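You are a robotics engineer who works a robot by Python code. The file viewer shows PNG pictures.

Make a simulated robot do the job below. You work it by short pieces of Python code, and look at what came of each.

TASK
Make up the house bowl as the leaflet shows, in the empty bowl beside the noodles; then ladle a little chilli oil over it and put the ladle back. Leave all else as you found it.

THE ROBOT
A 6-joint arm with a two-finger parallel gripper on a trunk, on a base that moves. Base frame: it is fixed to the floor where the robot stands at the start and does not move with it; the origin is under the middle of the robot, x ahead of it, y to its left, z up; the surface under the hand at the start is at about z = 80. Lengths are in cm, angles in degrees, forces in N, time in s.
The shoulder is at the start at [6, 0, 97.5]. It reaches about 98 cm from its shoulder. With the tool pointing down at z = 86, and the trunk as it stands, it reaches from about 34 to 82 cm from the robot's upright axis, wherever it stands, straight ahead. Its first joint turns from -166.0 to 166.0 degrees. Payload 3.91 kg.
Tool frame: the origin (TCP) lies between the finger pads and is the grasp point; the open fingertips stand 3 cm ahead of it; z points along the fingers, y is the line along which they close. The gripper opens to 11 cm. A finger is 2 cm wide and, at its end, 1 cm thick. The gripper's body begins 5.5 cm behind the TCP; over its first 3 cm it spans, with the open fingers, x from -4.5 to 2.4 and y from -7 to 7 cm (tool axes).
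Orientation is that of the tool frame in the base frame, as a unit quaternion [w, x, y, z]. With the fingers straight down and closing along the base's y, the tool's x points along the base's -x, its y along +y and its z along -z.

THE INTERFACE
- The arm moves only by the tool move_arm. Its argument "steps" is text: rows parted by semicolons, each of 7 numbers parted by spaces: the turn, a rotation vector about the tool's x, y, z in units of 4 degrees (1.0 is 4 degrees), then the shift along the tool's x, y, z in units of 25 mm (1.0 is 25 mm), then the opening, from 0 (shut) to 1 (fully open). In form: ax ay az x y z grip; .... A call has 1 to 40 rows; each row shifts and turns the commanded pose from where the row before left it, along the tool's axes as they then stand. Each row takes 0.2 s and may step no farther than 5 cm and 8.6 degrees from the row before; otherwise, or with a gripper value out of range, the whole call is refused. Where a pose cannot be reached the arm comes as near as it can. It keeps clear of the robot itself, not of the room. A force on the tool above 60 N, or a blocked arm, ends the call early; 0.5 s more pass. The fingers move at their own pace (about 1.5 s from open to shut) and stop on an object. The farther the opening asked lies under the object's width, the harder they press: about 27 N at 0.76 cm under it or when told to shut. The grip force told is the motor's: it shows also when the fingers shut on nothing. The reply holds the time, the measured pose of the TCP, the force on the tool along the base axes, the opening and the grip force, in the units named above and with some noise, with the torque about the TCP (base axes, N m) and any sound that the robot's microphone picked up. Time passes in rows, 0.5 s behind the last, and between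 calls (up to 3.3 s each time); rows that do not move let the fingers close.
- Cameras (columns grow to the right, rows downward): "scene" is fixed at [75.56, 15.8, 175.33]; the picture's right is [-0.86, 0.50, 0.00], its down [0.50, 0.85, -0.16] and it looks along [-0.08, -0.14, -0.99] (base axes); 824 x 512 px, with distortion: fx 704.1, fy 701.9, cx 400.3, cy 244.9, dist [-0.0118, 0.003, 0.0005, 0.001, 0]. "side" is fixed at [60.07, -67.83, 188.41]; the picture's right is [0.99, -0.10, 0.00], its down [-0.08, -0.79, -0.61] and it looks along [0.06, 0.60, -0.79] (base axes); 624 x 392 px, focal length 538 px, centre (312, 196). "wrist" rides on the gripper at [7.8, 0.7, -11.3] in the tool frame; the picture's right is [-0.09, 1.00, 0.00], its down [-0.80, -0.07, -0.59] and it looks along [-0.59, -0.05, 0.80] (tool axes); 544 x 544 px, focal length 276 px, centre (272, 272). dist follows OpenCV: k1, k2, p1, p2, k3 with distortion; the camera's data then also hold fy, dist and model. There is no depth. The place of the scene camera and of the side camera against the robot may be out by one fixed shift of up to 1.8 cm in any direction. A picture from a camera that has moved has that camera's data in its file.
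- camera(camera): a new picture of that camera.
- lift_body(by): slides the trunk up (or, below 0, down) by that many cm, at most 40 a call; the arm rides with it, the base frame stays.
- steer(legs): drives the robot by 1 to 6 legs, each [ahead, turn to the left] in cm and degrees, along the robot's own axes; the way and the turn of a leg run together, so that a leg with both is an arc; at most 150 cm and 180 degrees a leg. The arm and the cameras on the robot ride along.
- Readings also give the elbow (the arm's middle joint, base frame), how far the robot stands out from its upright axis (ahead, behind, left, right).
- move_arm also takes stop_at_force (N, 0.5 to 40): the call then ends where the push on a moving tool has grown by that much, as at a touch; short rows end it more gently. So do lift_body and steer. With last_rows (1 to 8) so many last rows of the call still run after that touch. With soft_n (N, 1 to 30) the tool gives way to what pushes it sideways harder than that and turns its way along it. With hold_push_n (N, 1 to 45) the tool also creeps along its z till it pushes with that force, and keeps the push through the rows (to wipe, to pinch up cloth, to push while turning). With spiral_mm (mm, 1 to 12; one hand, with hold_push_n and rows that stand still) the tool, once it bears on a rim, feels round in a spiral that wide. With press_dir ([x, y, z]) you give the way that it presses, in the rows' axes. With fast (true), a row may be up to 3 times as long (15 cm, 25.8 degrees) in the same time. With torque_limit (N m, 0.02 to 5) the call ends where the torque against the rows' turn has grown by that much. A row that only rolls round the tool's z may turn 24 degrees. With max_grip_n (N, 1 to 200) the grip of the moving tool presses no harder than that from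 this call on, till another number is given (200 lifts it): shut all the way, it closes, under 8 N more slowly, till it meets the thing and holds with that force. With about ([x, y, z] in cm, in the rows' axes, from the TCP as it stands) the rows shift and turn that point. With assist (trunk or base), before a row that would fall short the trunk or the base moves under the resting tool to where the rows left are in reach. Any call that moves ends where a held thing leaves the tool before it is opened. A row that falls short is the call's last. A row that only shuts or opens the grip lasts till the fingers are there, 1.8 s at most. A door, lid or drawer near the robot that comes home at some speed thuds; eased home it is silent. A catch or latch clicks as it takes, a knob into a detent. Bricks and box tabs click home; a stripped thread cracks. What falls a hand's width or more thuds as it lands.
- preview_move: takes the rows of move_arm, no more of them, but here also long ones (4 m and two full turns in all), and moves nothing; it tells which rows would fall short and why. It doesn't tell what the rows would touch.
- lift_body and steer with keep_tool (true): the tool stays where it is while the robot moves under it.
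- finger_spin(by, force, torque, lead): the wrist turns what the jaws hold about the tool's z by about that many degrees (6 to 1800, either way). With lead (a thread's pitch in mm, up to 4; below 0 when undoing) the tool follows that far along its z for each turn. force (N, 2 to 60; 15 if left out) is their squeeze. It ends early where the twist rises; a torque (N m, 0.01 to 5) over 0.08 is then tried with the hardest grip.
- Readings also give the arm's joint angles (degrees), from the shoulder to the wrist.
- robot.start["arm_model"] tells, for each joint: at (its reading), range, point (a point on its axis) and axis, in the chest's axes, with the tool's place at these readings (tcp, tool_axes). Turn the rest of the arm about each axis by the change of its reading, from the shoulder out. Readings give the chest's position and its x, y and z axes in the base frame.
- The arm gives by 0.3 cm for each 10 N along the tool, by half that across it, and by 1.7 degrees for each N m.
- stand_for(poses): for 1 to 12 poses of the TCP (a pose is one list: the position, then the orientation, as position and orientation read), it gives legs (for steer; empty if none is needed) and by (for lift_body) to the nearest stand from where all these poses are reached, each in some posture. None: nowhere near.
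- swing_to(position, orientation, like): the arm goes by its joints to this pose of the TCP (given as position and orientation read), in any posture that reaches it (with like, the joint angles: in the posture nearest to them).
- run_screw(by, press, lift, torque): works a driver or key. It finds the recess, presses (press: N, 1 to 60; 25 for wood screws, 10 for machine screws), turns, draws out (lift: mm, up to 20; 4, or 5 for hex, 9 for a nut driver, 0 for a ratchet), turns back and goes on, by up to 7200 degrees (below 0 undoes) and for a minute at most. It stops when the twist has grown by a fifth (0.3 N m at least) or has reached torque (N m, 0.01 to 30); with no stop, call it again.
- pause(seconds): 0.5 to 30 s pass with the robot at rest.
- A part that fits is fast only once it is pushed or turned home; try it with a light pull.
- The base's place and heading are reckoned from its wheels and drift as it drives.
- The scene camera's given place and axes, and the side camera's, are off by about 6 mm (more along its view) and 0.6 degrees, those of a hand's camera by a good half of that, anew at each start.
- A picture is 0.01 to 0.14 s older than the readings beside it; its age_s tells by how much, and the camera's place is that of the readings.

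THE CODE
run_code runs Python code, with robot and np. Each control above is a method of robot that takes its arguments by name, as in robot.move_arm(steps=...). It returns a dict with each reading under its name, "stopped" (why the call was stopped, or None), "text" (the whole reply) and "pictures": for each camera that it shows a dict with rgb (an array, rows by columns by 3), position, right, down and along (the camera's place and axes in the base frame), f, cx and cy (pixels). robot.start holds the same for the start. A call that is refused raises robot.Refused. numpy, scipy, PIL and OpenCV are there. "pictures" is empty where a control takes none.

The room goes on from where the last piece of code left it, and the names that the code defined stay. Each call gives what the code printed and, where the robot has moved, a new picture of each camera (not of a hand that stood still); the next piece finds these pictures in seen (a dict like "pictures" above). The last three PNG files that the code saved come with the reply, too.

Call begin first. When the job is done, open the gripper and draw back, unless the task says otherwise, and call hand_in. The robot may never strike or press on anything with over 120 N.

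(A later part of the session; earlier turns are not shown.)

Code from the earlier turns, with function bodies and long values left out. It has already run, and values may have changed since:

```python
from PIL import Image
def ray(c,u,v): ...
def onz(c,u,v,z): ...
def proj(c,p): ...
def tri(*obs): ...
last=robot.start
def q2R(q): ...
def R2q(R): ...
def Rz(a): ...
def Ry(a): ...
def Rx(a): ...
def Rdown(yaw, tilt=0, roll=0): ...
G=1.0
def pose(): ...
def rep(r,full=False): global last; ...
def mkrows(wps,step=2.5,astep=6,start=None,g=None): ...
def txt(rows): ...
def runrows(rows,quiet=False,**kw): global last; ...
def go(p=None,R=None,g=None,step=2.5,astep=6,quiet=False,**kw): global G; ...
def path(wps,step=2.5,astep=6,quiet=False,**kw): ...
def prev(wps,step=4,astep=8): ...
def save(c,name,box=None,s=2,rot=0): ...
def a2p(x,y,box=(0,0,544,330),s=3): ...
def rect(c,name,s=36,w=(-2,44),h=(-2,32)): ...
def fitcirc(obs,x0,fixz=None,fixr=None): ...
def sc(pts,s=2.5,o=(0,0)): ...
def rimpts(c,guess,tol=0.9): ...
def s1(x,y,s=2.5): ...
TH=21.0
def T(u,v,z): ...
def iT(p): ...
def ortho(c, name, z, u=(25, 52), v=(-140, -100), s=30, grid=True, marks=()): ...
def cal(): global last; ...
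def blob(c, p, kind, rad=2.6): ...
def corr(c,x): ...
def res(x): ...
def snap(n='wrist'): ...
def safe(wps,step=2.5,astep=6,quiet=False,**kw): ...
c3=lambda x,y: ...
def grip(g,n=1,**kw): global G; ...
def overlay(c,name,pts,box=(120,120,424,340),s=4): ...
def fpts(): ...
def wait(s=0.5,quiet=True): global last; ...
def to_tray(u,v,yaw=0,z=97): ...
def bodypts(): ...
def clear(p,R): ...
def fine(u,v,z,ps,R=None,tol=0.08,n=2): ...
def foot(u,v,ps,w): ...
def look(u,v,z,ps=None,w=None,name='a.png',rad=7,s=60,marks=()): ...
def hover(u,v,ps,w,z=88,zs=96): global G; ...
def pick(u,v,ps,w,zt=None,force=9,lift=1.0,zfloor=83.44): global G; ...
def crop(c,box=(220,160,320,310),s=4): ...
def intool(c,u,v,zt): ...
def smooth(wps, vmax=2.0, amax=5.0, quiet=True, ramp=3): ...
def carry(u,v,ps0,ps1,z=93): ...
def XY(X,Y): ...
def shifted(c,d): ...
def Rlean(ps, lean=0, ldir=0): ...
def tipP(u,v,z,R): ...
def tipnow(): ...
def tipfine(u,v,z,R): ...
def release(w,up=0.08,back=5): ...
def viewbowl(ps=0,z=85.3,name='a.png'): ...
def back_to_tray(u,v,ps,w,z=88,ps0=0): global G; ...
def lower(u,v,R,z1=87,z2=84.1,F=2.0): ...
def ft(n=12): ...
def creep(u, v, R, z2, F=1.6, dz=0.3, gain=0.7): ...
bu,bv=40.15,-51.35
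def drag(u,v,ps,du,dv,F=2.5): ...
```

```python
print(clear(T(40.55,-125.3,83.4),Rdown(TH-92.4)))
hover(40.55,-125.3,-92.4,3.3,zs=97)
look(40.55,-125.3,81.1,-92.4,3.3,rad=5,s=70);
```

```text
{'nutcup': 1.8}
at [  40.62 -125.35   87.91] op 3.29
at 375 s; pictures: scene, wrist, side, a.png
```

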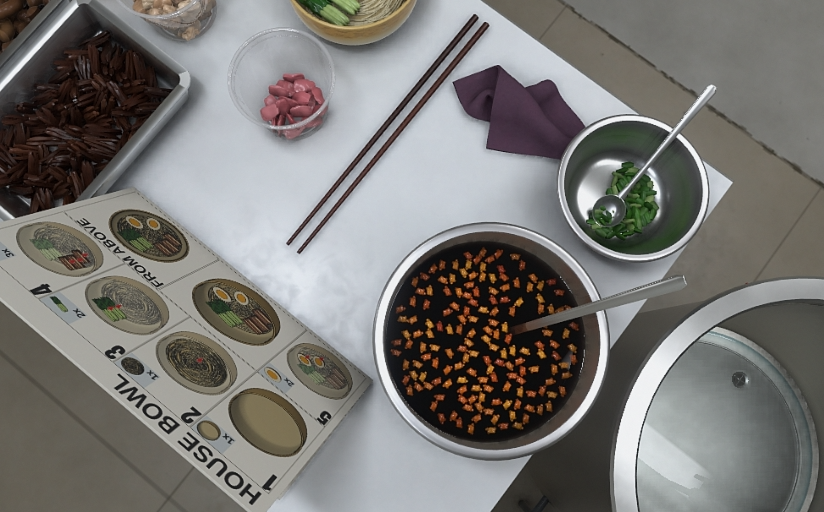

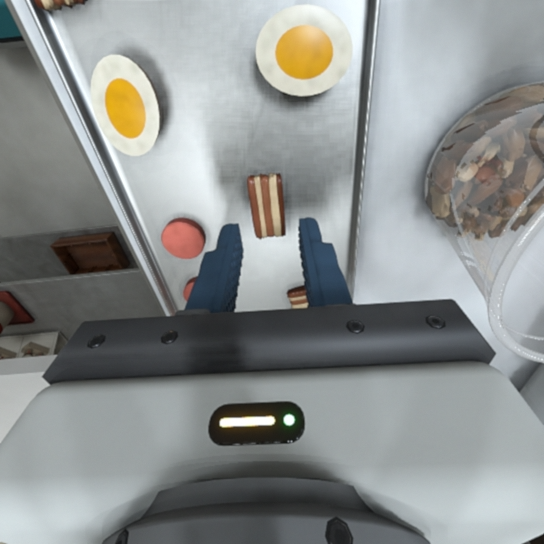

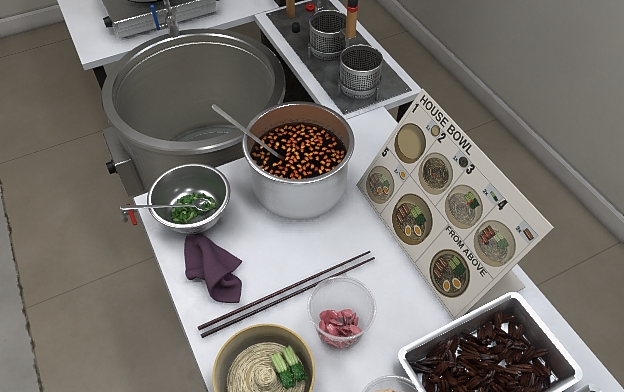

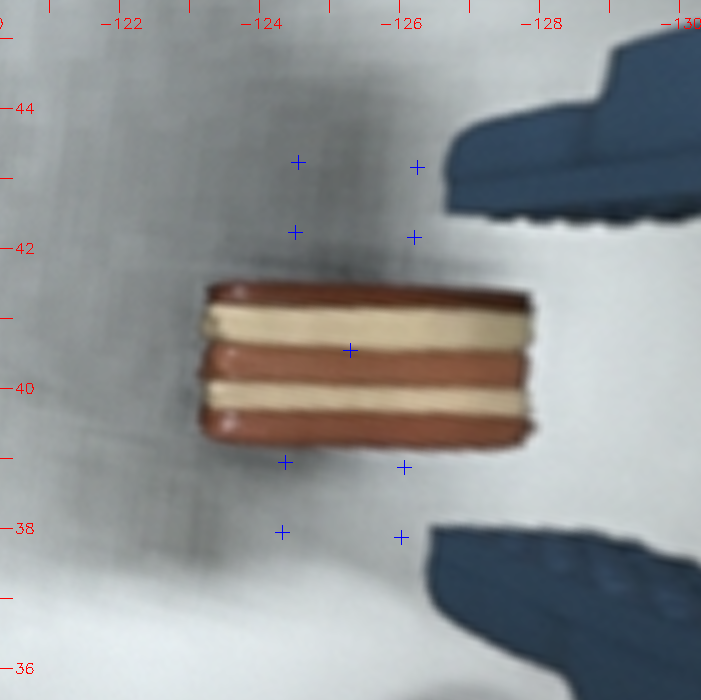

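```python
def testhold(box=(190,160,350,300)):
    ims=[crop(snap(),box,4)]
    p,R=pose(); go(p+[0,0,1.5],R,step=0.4,quiet=True); wait(2.5); print(last['opening'],last['finger_force']); ims.append(crop(snap(),box,4))
    Image.fromarray(np.hstack(ims)).save('a.png')
if pick(40.35,-125.5,-92,3.3): testhold()
```

```text
at [  40.32 -125.47   85.62] op 3.29
t 382.2 p [82.62, -102.47, 83.37] z [ 0.  0. -1.] y [0.94 0.33 0.  ] F [-0.8, -0.4, 1.2] T [0.02, -0.03, 0.01] op 3.26 ff 0.0 J [41.2, 52.0, 0.0, 86.9, 0.0, 41.1, 47.6] stop stopped in row 13: the force on the tool changed by as much as was asked; the commanded pose now lies on the row's line, as far along as the tool got
   | joints allow a turn about the tool's z of: [120.0, -220.0]
   | stopped in row 13: the force on the tool changed by as much as was asked; the commanded pose now lies on the row's line, as far along as the tool got
down [  40.41 -125.27   83.37] [-0.05, -0.06, 0.77]
grip 2.14 7.7 [  40.39 -125.32   83.39] [-0.33, 0.11, 0.87]
t 387.6 p [82.57, -102.59, 84.35] z [-0.  0. -1.] y [ 0.95  0.32 -0.  ] F [-0.1, -0.8, 0.9] T [0.0, -0.01, 0.03] op 2.14 ff 7.5 J [41.4, 51.1, 0.0, 86.7, 0.1, 42.4, 47.8] stop None
   | mean force: [-0.22, 0.09, -0.11]
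2.14 8.1
at 391 s; pictures: scene, wrist, side, a.png
```

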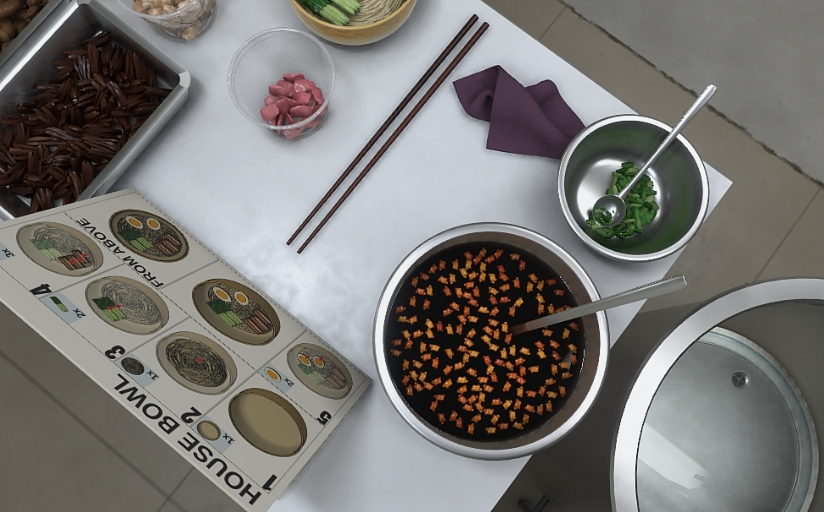

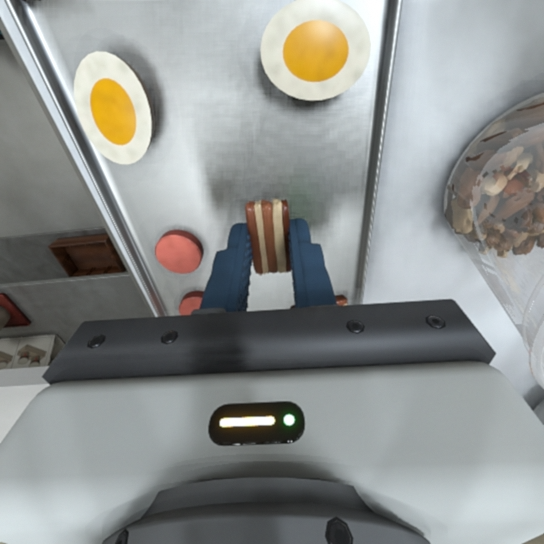

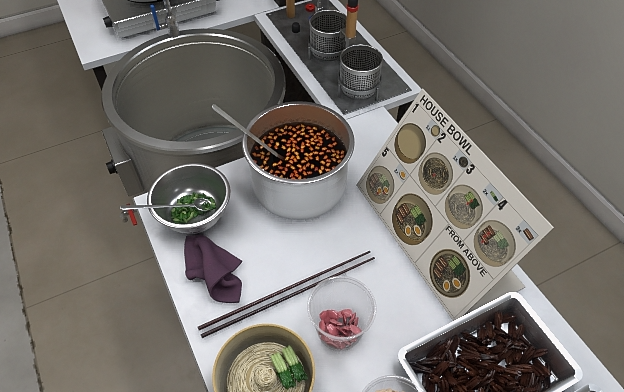

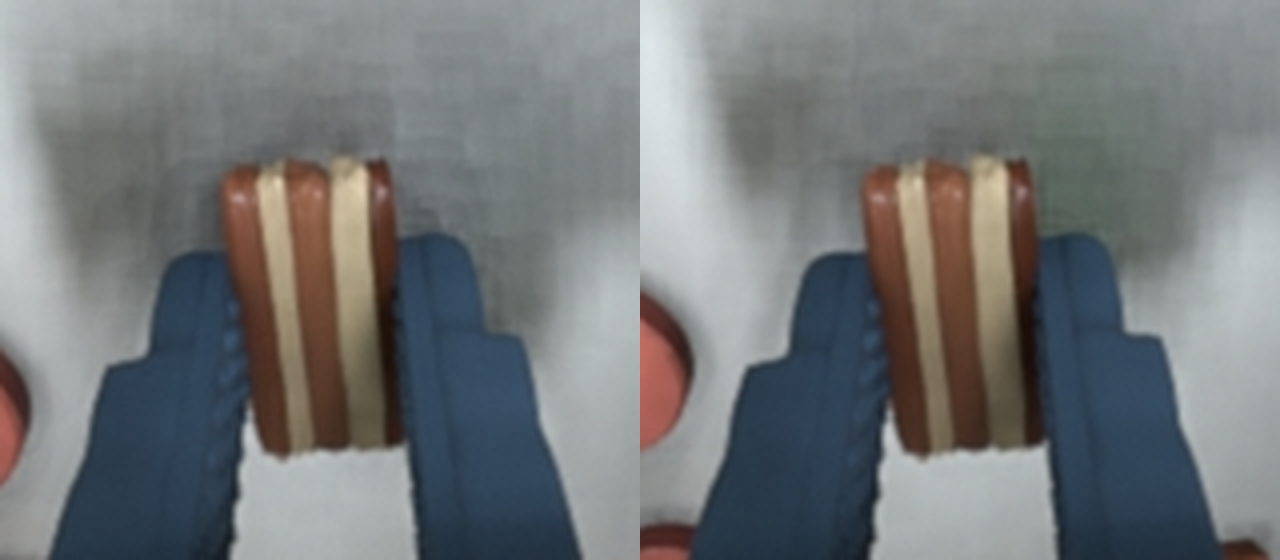

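```python
c=snap(); a=intool(c,267,200,2.6); b=intool(c,273,272,2.2); off=((a+b)/2)[0]; print(a,b,off)
tu,tv=XY(-4.8-off,0.85); print(tu,tv,clear(T(tu,tv,87.4),Rdown(TH+90)))
carry(tu,tv,-92,90,z=91)
look(bu,bv,85.0,rad=10,s=45,marks=foot(tu,tv,90,2.2)+[(tu+a,tv-off+b) for a in(-1.1,1.1) for b in(-2.25,2.25)]);
```

```text
[2.1  0.07 2.6 ] [-2.37  0.03  2.2 ] -0.13433826268750426
41.0 -46.684338262687504 {'pinkcup': 2.9}
at [ 41.06 -46.65  91.12] op 2.14
at 409 s; pictures: scene, wrist, side, a.png
```

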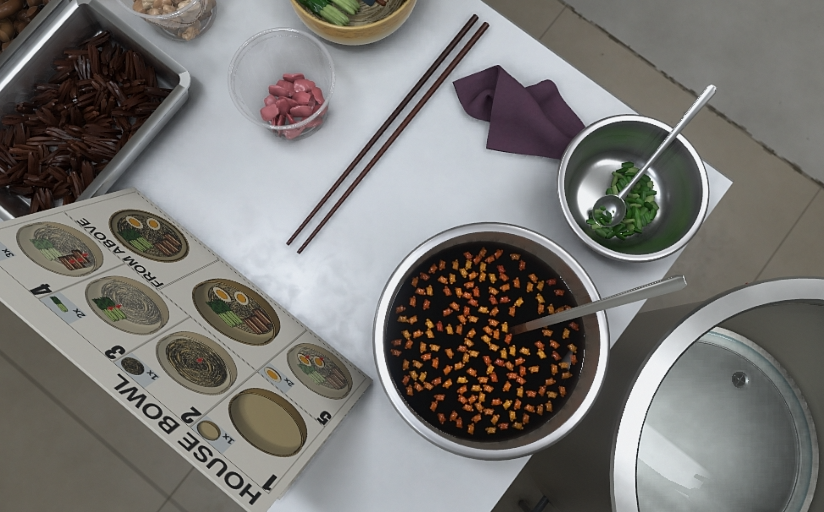

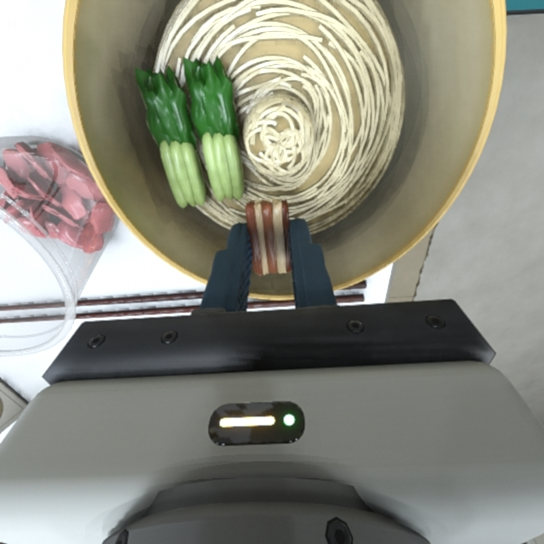

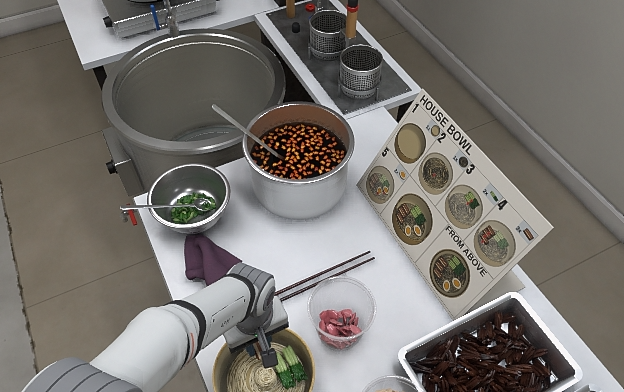

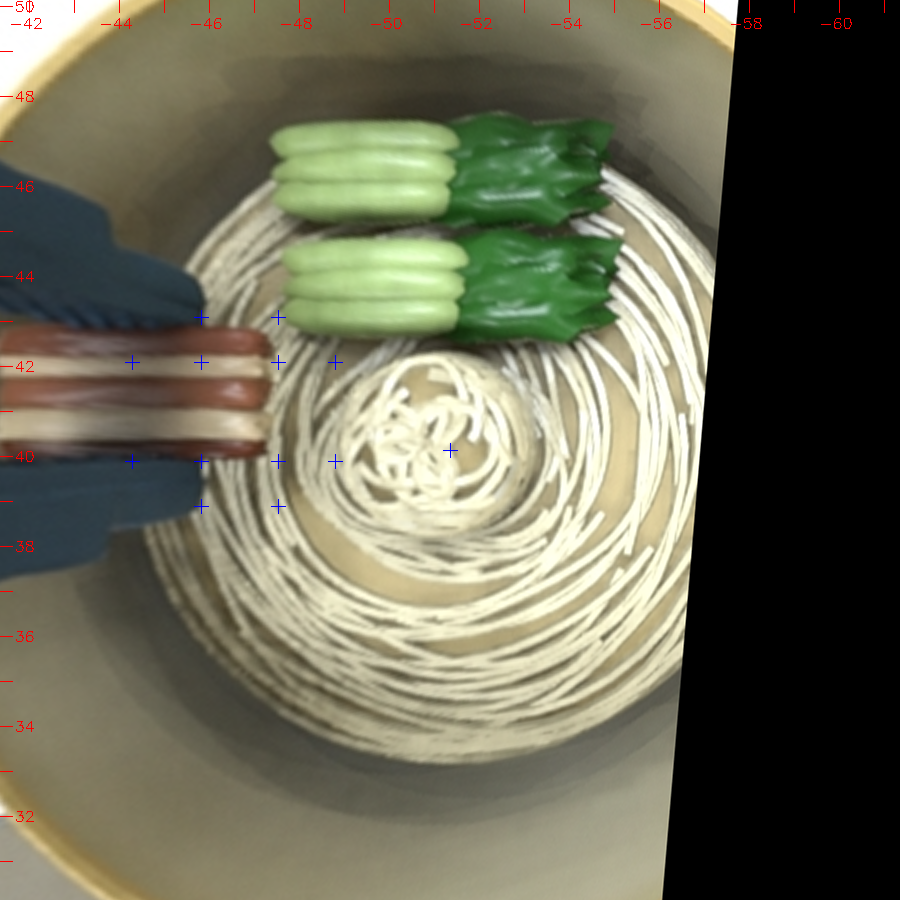

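```python
r=lower(41.15,-46.48,Rlean(90))
if tipnow()[2]<84.75:
    release(2.8); viewbowl(30)
```

```text
at [ 41.21 -46.45  90.02] op 2.14
tip [ 41.22 -46.46  87.02]
t 414.7 p [55.23, -28.57, 87.41] z [ 0. -0. -1.] y [-0.93 -0.36 -0.  ] F [-0.3, -0.7, 1.3] T [0.0, -0.02, -0.01] op 2.14 ff 7.5 J [-42.1, 44.4, 0.0, 95.0, -0.2, 40.5, -50.8] stop stopped in row 15: the force on the tool changed by as much as was asked; the commanded pose now lies on the row's line, as far along as the tool got
   | joints allow a turn about the tool's z of: [220.0, -120.0]
   | stopped in row 15: the force on the tool changed by as much as was asked; the commanded pose now lies on the row's line, as far along as the tool got
tip [ 41.33 -46.47  84.41] [-0.2, -0.15, 0.77] op 2.14
open 2.83 [-0.02, -0.05, -0.12]
bowl [ 40.19 -51.55  88.31]
at 424 s; pictures: scene, wrist, side, a.png
```

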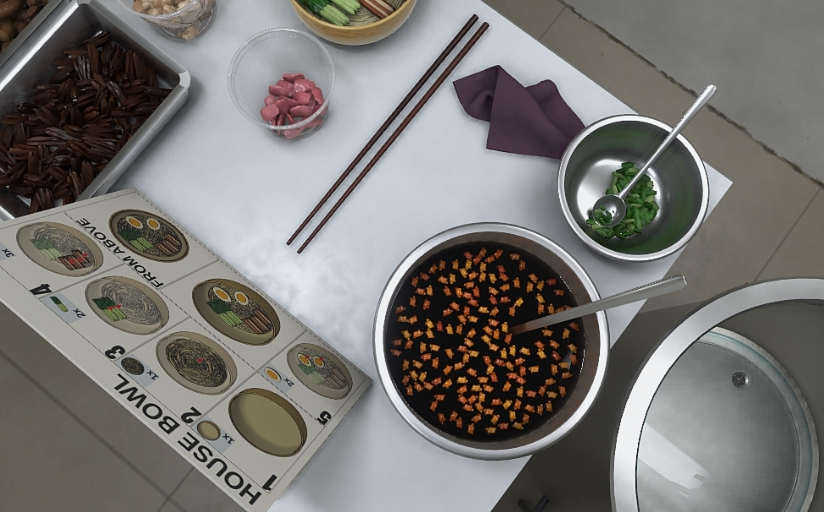

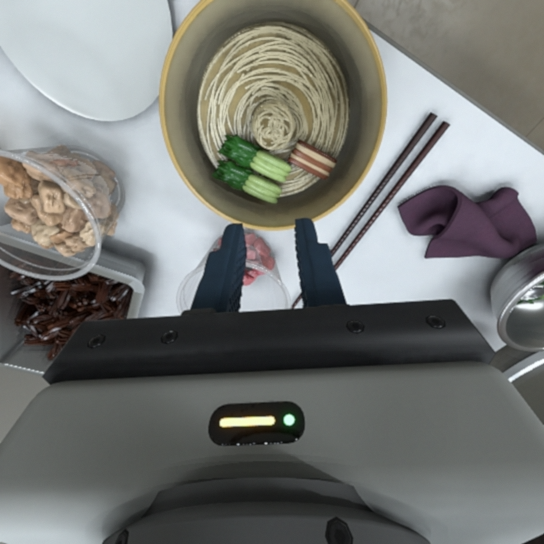

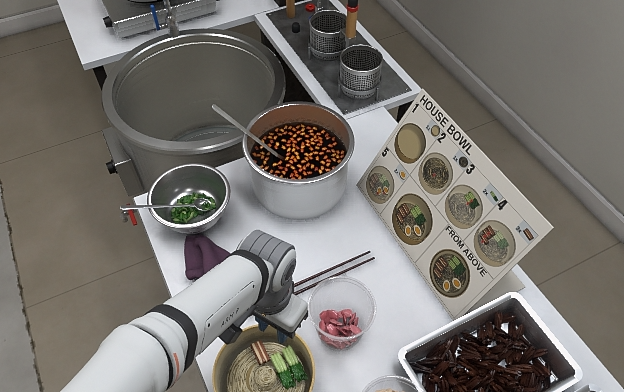

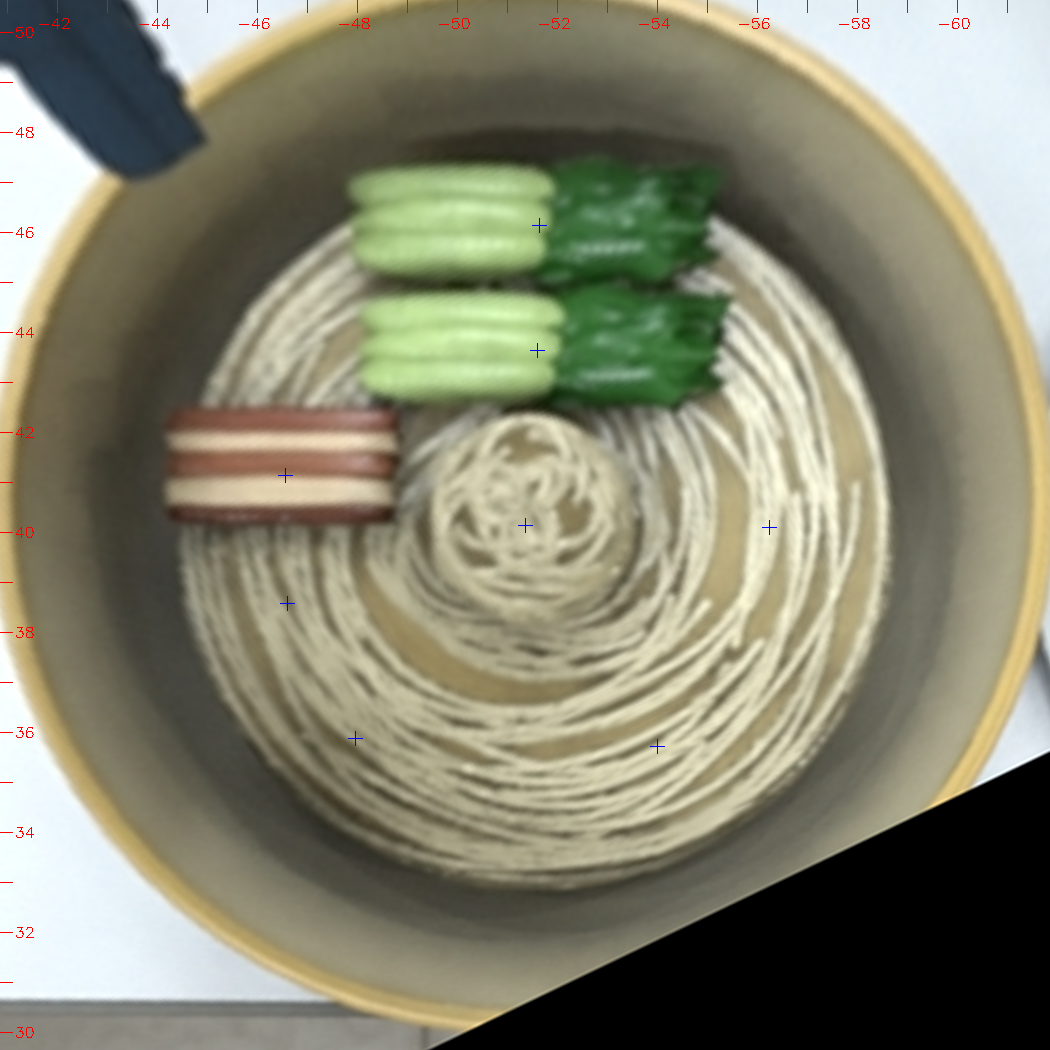

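```python
back_to_tray(43.2,-133.9,-75,0.8,z=88,ps0=30)
look(43.2,-133.9,81.3,-75,0.8,rad=5,s=60,name='b.png')
```

```text
{'nutcup': 1.4, 'basin': 2.3}
at [  43.15 -133.94   88.01] op 0.74
at 435 s; pictures: scene, wrist, side, b.png
```

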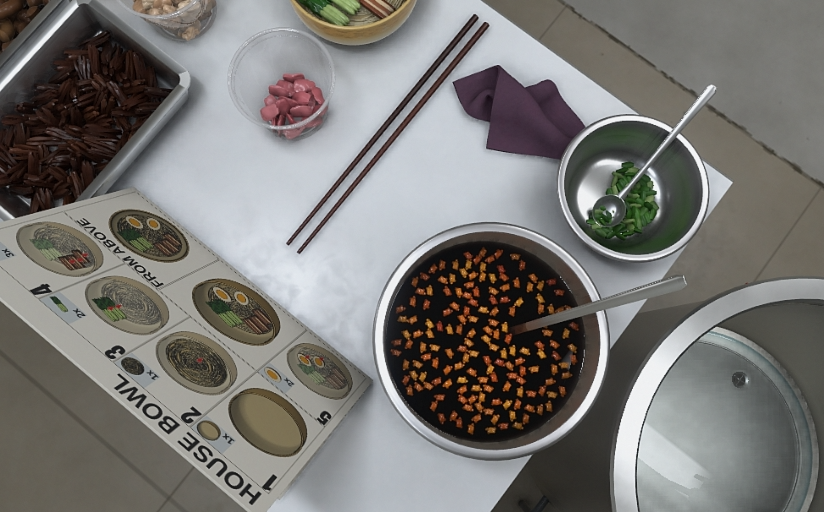

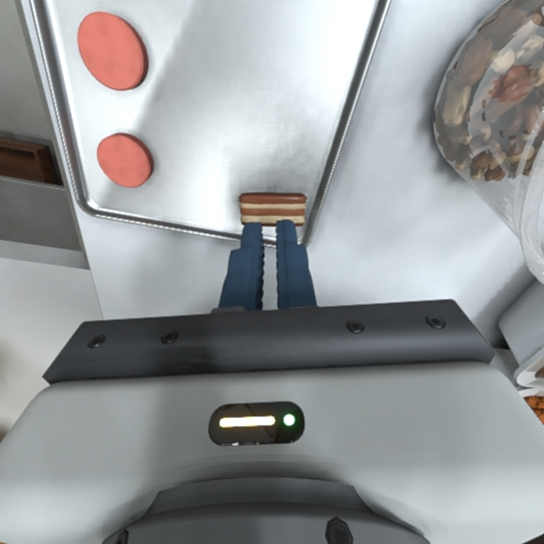

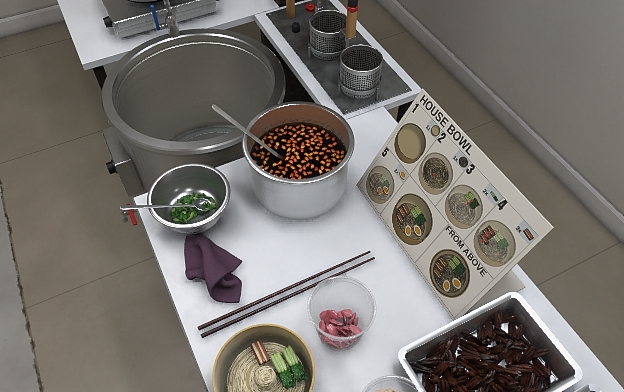

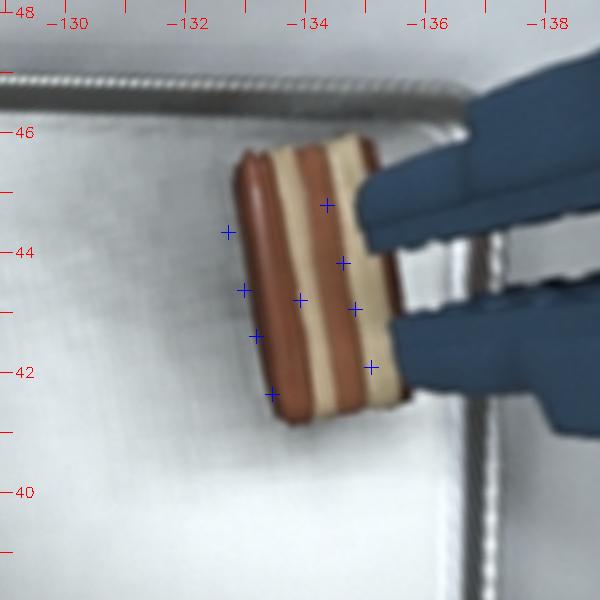

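```python
drag(43.25,-134.25,-75,-3.6,7)
hover(40.2,-128,8.5,3.3,zs=97)
look(40.2,-128,81.1,8.5,3.3,rad=5,s=70);
```

```text
at [  43.33 -134.3    85.68] op 0.74
t 439.5 p [88.45, -109.7, 84.27] z [ 0. -0. -1.] y [0.81 0.59 0.  ] F [0.4, 0.0, -0.2] T [0.02, 0.02, 0.0] op 0.74 ff 0.0 J [44.8, 61.7, 0.0, 64.0, -0.1, 54.1, 27.4] stop stopped in row 9: the force on the tool changed by as much as was asked; the commanded pose now lies on the row's line, as far along as the tool got
   | joints allow a turn about the tool's z of: [140.0, -200.0]
   | stopped in row 9: the force on the tool changed by as much as was asked; the commanded pose now lies on the row's line, as far along as the tool got
touch [  43.27 -134.12   81.27] [0.02, 0.13, 1.05]
t 445.5 p [82.78, -104.57, 84.35] z [ 0. -0. -1.] y [0.81 0.59 0.  ] F [0.4, -0.8, 2.2] T [-0.04, 0.04, 0.01] op 0.73 ff 0.0 J [42.9, 52.0, 0.0, 85.1, -0.2, 42.6, 29.3] stop None
   | joints allow a turn about the tool's z of: [140.0, -200.0]
[  39.82 -127.3    81.35]
at [  40.06 -127.88   88.06] op 3.35
at 455 s; pictures: scene, wrist, side, a.png
```

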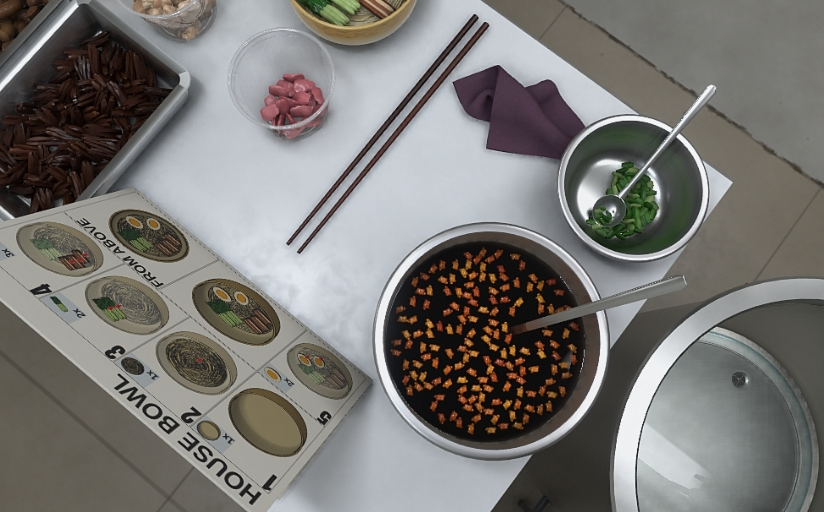

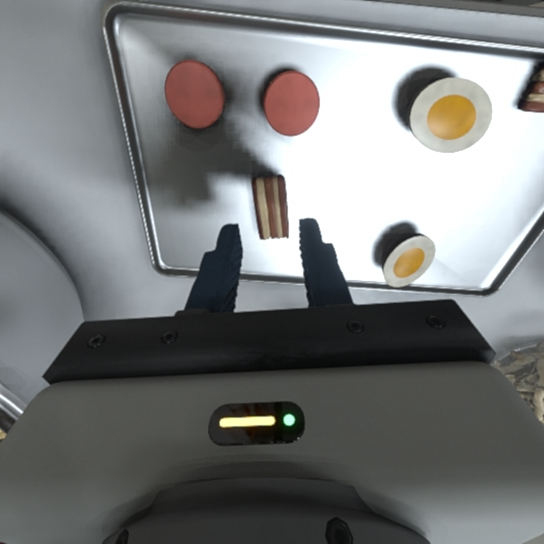

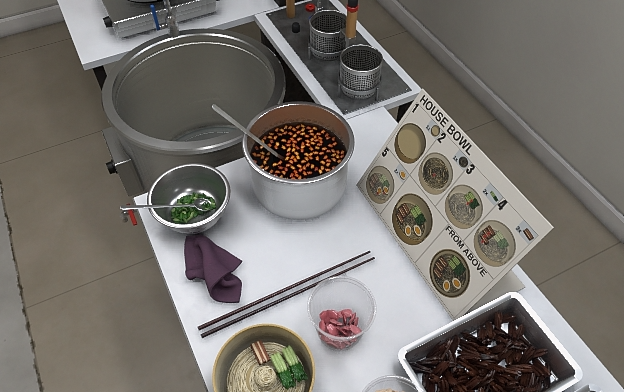

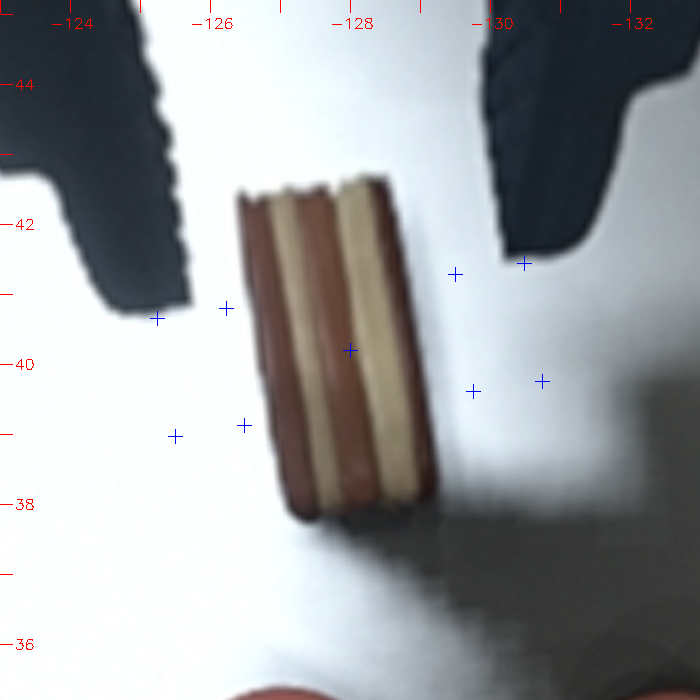

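```python
if pick(40.2,-127.87,9,3.3): testhold()
```

```text
at [  40.24 -127.97   85.56] op 3.35
t 461.3 p [83.32, -104.82, 83.29] z [ 0. -0. -1.] y [-0.5   0.87 -0.  ] F [-0.5, -0.2, 1.3] T [0.05, -0.02, -0.03] op 3.34 ff 0.1 J [43.0, 53.6, 0.0, 83.2, 0.0, 43.1, -54.7] stop stopped in row 13: the force on the tool changed by as much as was asked; the commanded pose now lies on the row's line, as far along as the tool got
   | joints allow a turn about the tool's z of: [220.0, -110.0]
   | stopped in row 13: the force on the tool changed by as much as was asked; the commanded pose now lies on the row's line, as far along as the tool got
down [  40.22 -127.72   83.29] [-0.43, -0.62, 0.55]
grip 2.16 8.1 [  40.21 -127.7    83.29] [-0.22, 0.16, 0.65]
t 466.9 p [83.3, -104.81, 84.32] z [ 0. -0. -1.] y [-0.5   0.87 -0.  ] F [0.3, 0.1, -0.2] T [0.04, -0.02, -0.02] op 2.16 ff 7.8 J [43.0, 52.6, 0.0, 83.5, 0.1, 43.8, -54.8] stop None
   | mean force: [0.08, 0.04, -0.33]
2.16 8.0
at 471 s; pictures: scene, wrist, side, a.png
```

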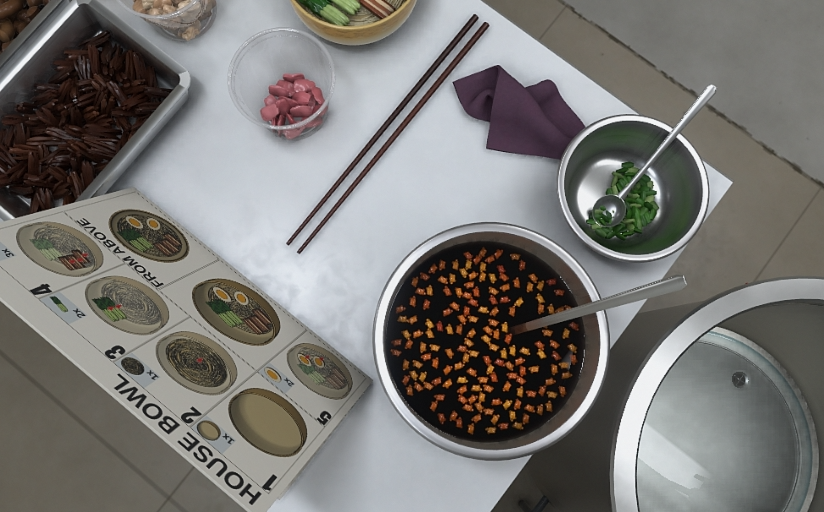

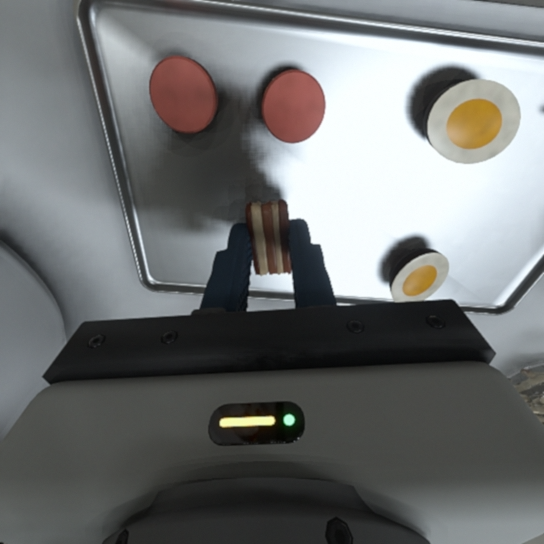

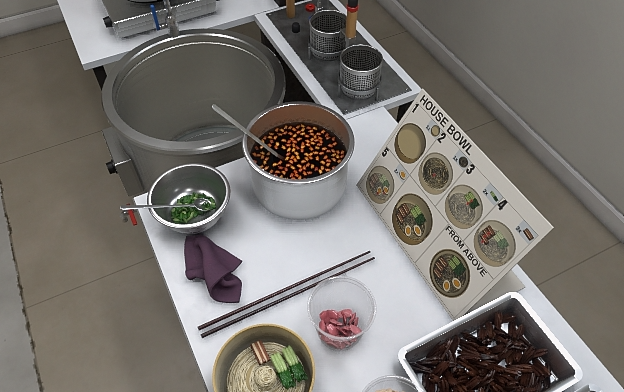

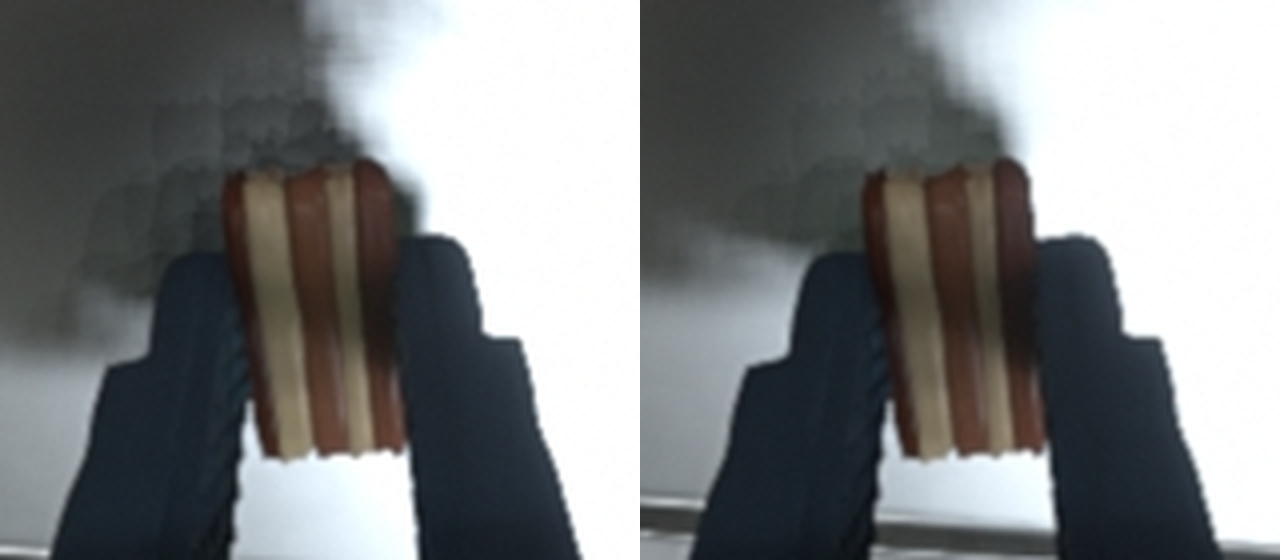

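```python
tu,tv=37.6,-46.42
carry(tu,tv,9,-90,z=91)
look(bu,bv+2,85.2,rad=8,s=55,marks=foot(tu,tv,-90,2.8)+[(tu+a,tv-0.17+b) for a in(-1.1,1.1) for b in(-2.25,2.25)]);
```

```text
at [ 37.64 -46.32  90.99] op 2.16
at 488 s; pictures: scene, wrist, side, a.png
```

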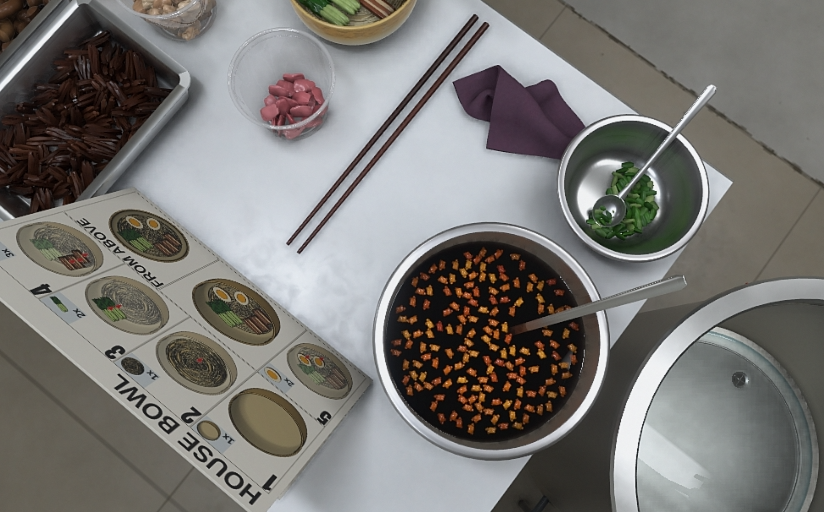

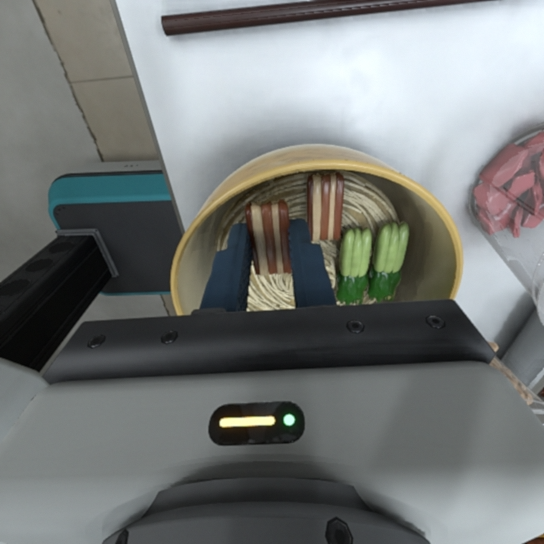

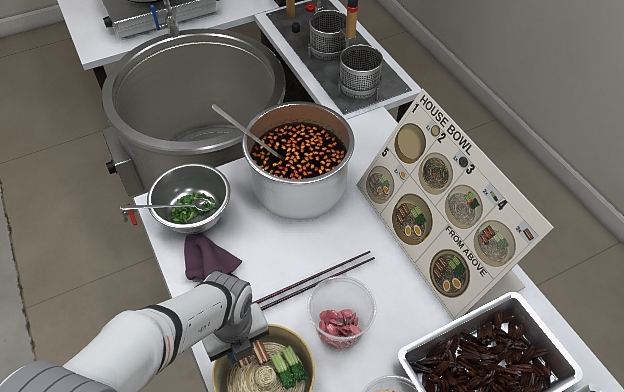

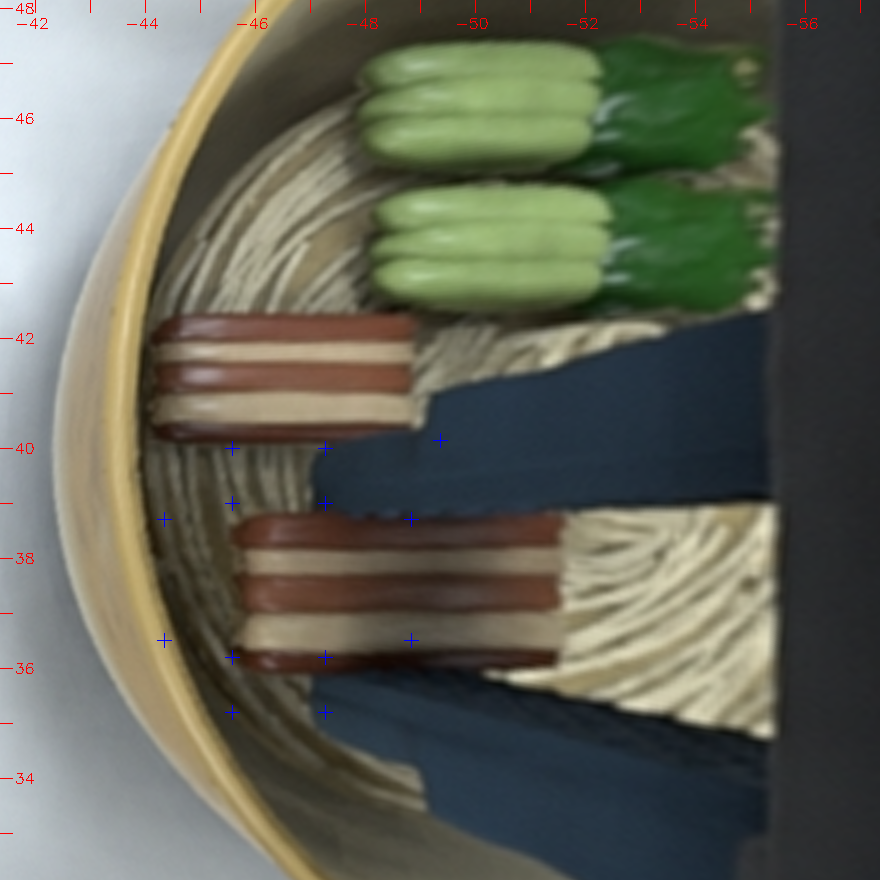

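```python
R=Rlean(-90)
r=lower(37.55,-46.45,R)
if tipnow()[2]<84.75:
    t=tipnow(); release(2.75,back=3.5)
    grip(0,quiet=True); wait(0.5)
    look(bu-1,bv+3,85.2,rad=7,s=55,name='b.png')
```

```text
at [ 37.59 -46.32  90.15] op 2.16
tip [ 37.59 -46.3   87.15]
t 495.6 p [51.76, -30.0, 87.35] z [ 0.    0.01 -1.  ] y [0.93 0.36 0.  ] F [0.6, -0.3, 0.7] T [-0.05, -0.01, -0.01] op 2.16 ff 8.0 J [-44.4, 41.5, 0.0, 101.3, 0.2, 37.0, 131.6] stop stopped in row 16: the force on the tool changed by as much as was asked; the commanded pose now lies on the row's line, as far along as the tool got
   | joints allow a turn about the tool's z of: [40.0, -300.0]
   | stopped in row 16: the force on the tool changed by as much as was asked; the commanded pose now lies on the row's line, as far along as the tool got
tip [ 37.58 -46.54  84.35] [0.24, -0.05, 0.68] op 2.16
open 2.79 [0.13, 0.1, -0.07]
at 503 s; pictures: scene, wrist, side, b.png
```

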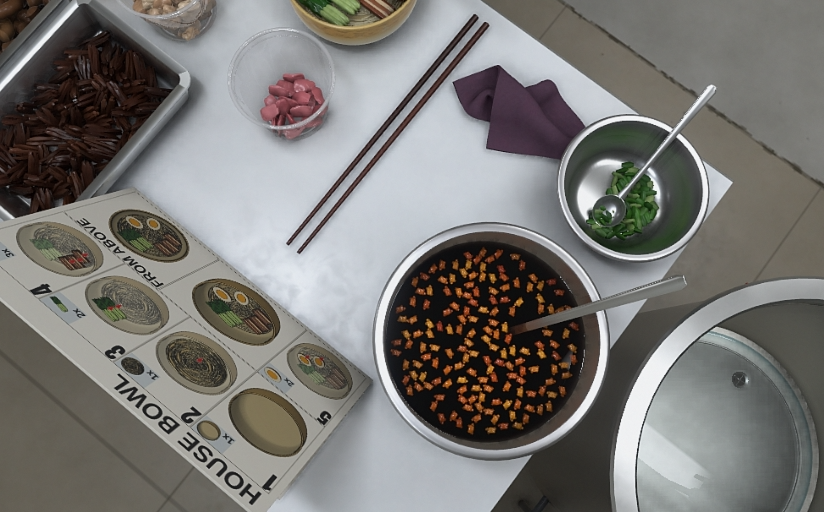

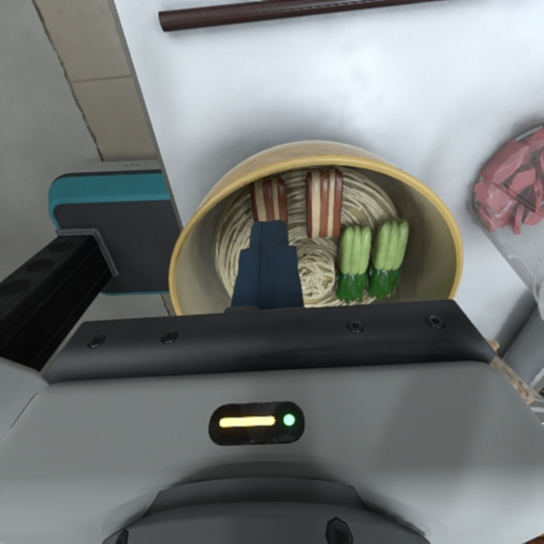

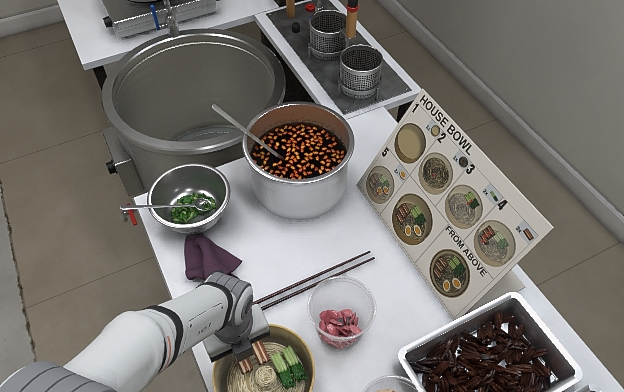

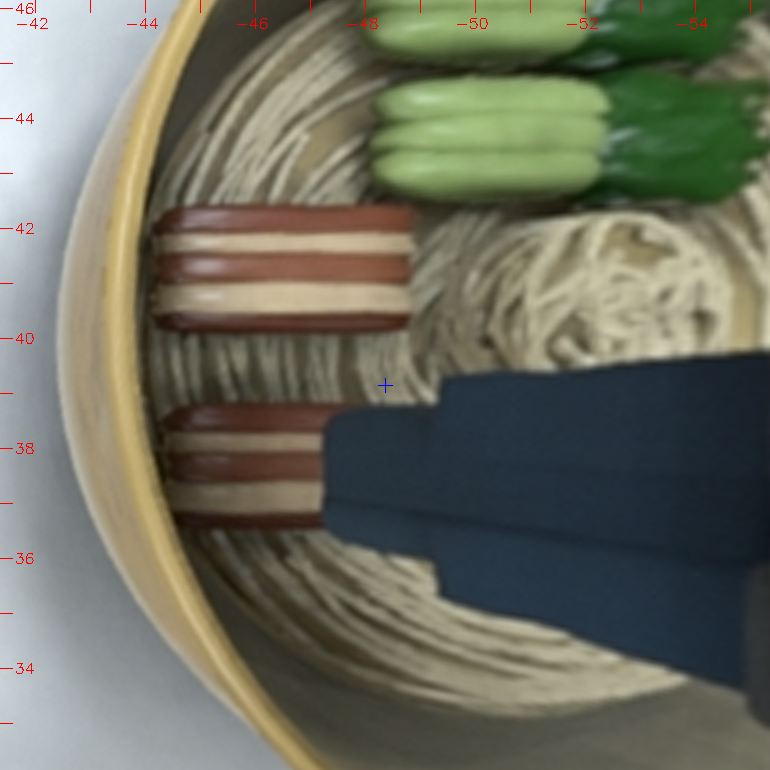

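```python
smooth([(tipP(35.25,-46.8,87,R),R)],0.7); tipfine(35.25,-46.8,87,R)
r=safe([(tipP(35.25,-46.8,84.6,R),R)],step=0.3,stop_at_force=2,quiet=True); wait(); print(tipnow())
if tipnow()[2]<84.9:
    r=safe([(tipP(36.6,-46.8,84.6,R),R)],step=0.12,stop_at_force=3,quiet=True); wait(); print(tipnow())
    p,_=pose(); go(p+T(-0.3,0,0.1),R,step=0.3,quiet=True); p,_=pose(); go(p+[0,0,4],R,step=1,quiet=True)
    viewbowl(0)
```

```text
at [ 35.2  -46.86  89.98] op 0.0
tip [ 35.2  -46.85  86.98]
[ 35.33 -46.61  84.69]
[ 36.51 -46.84  84.5 ]
bowl [ 40.18 -51.47  88.26]
at 520 s; pictures: scene, wrist, side, a.png
```

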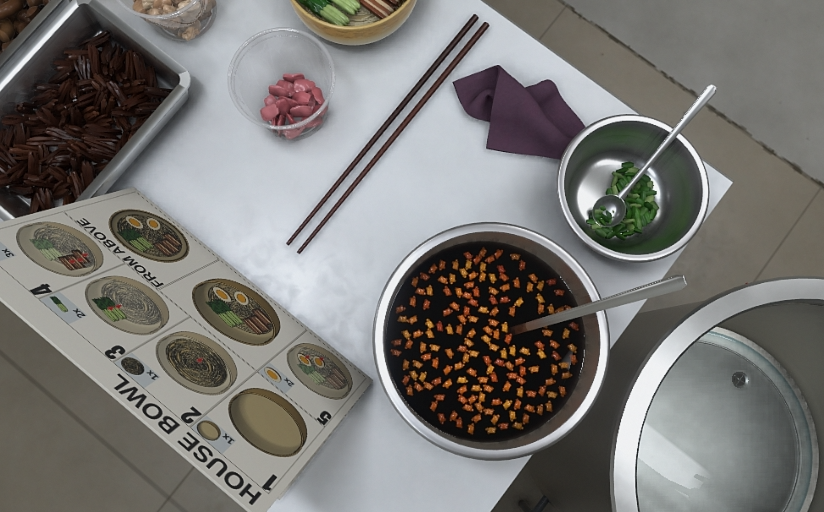

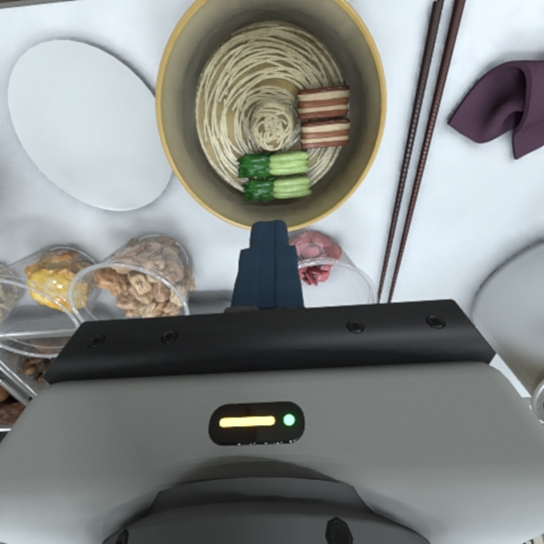

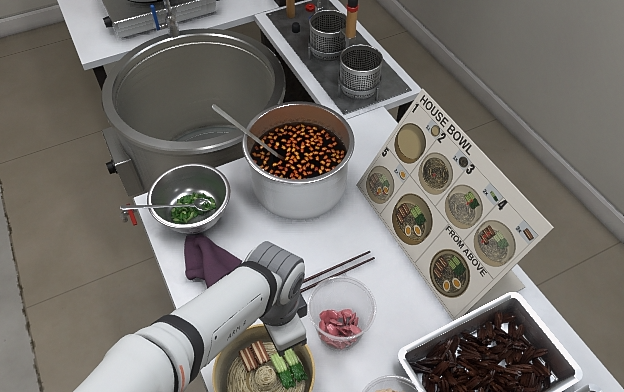

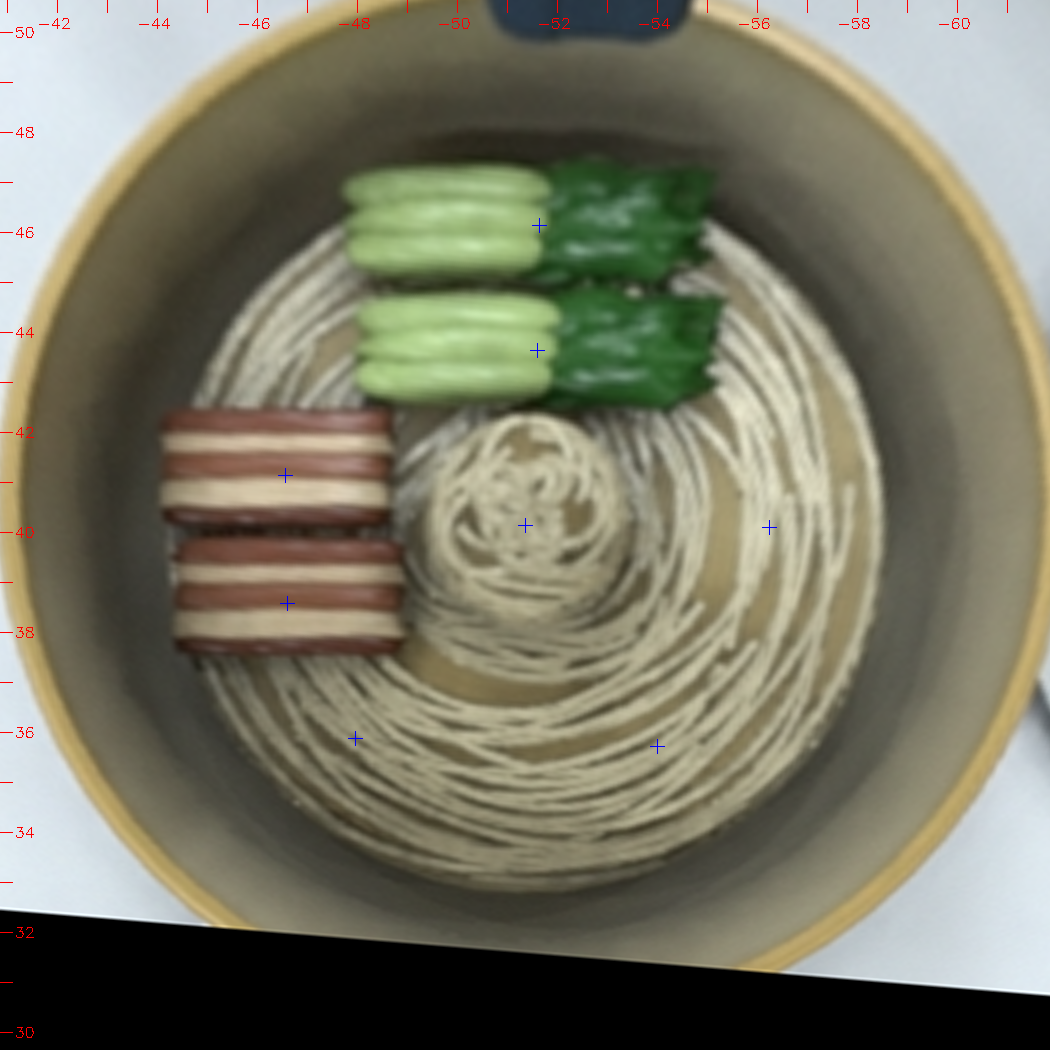

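```python
back_to_tray(32.3,-111.6,90,0.0,z=88,ps0=0)
look(32.3,-111.6,81.3,90,0.0,rad=6,s=60,name='b.png');
```

```text
{'pot2': 3.0}
at [  32.37 -111.62   88.13] op 0.0
at 530 s; pictures: scene, wrist, side, b.png
```

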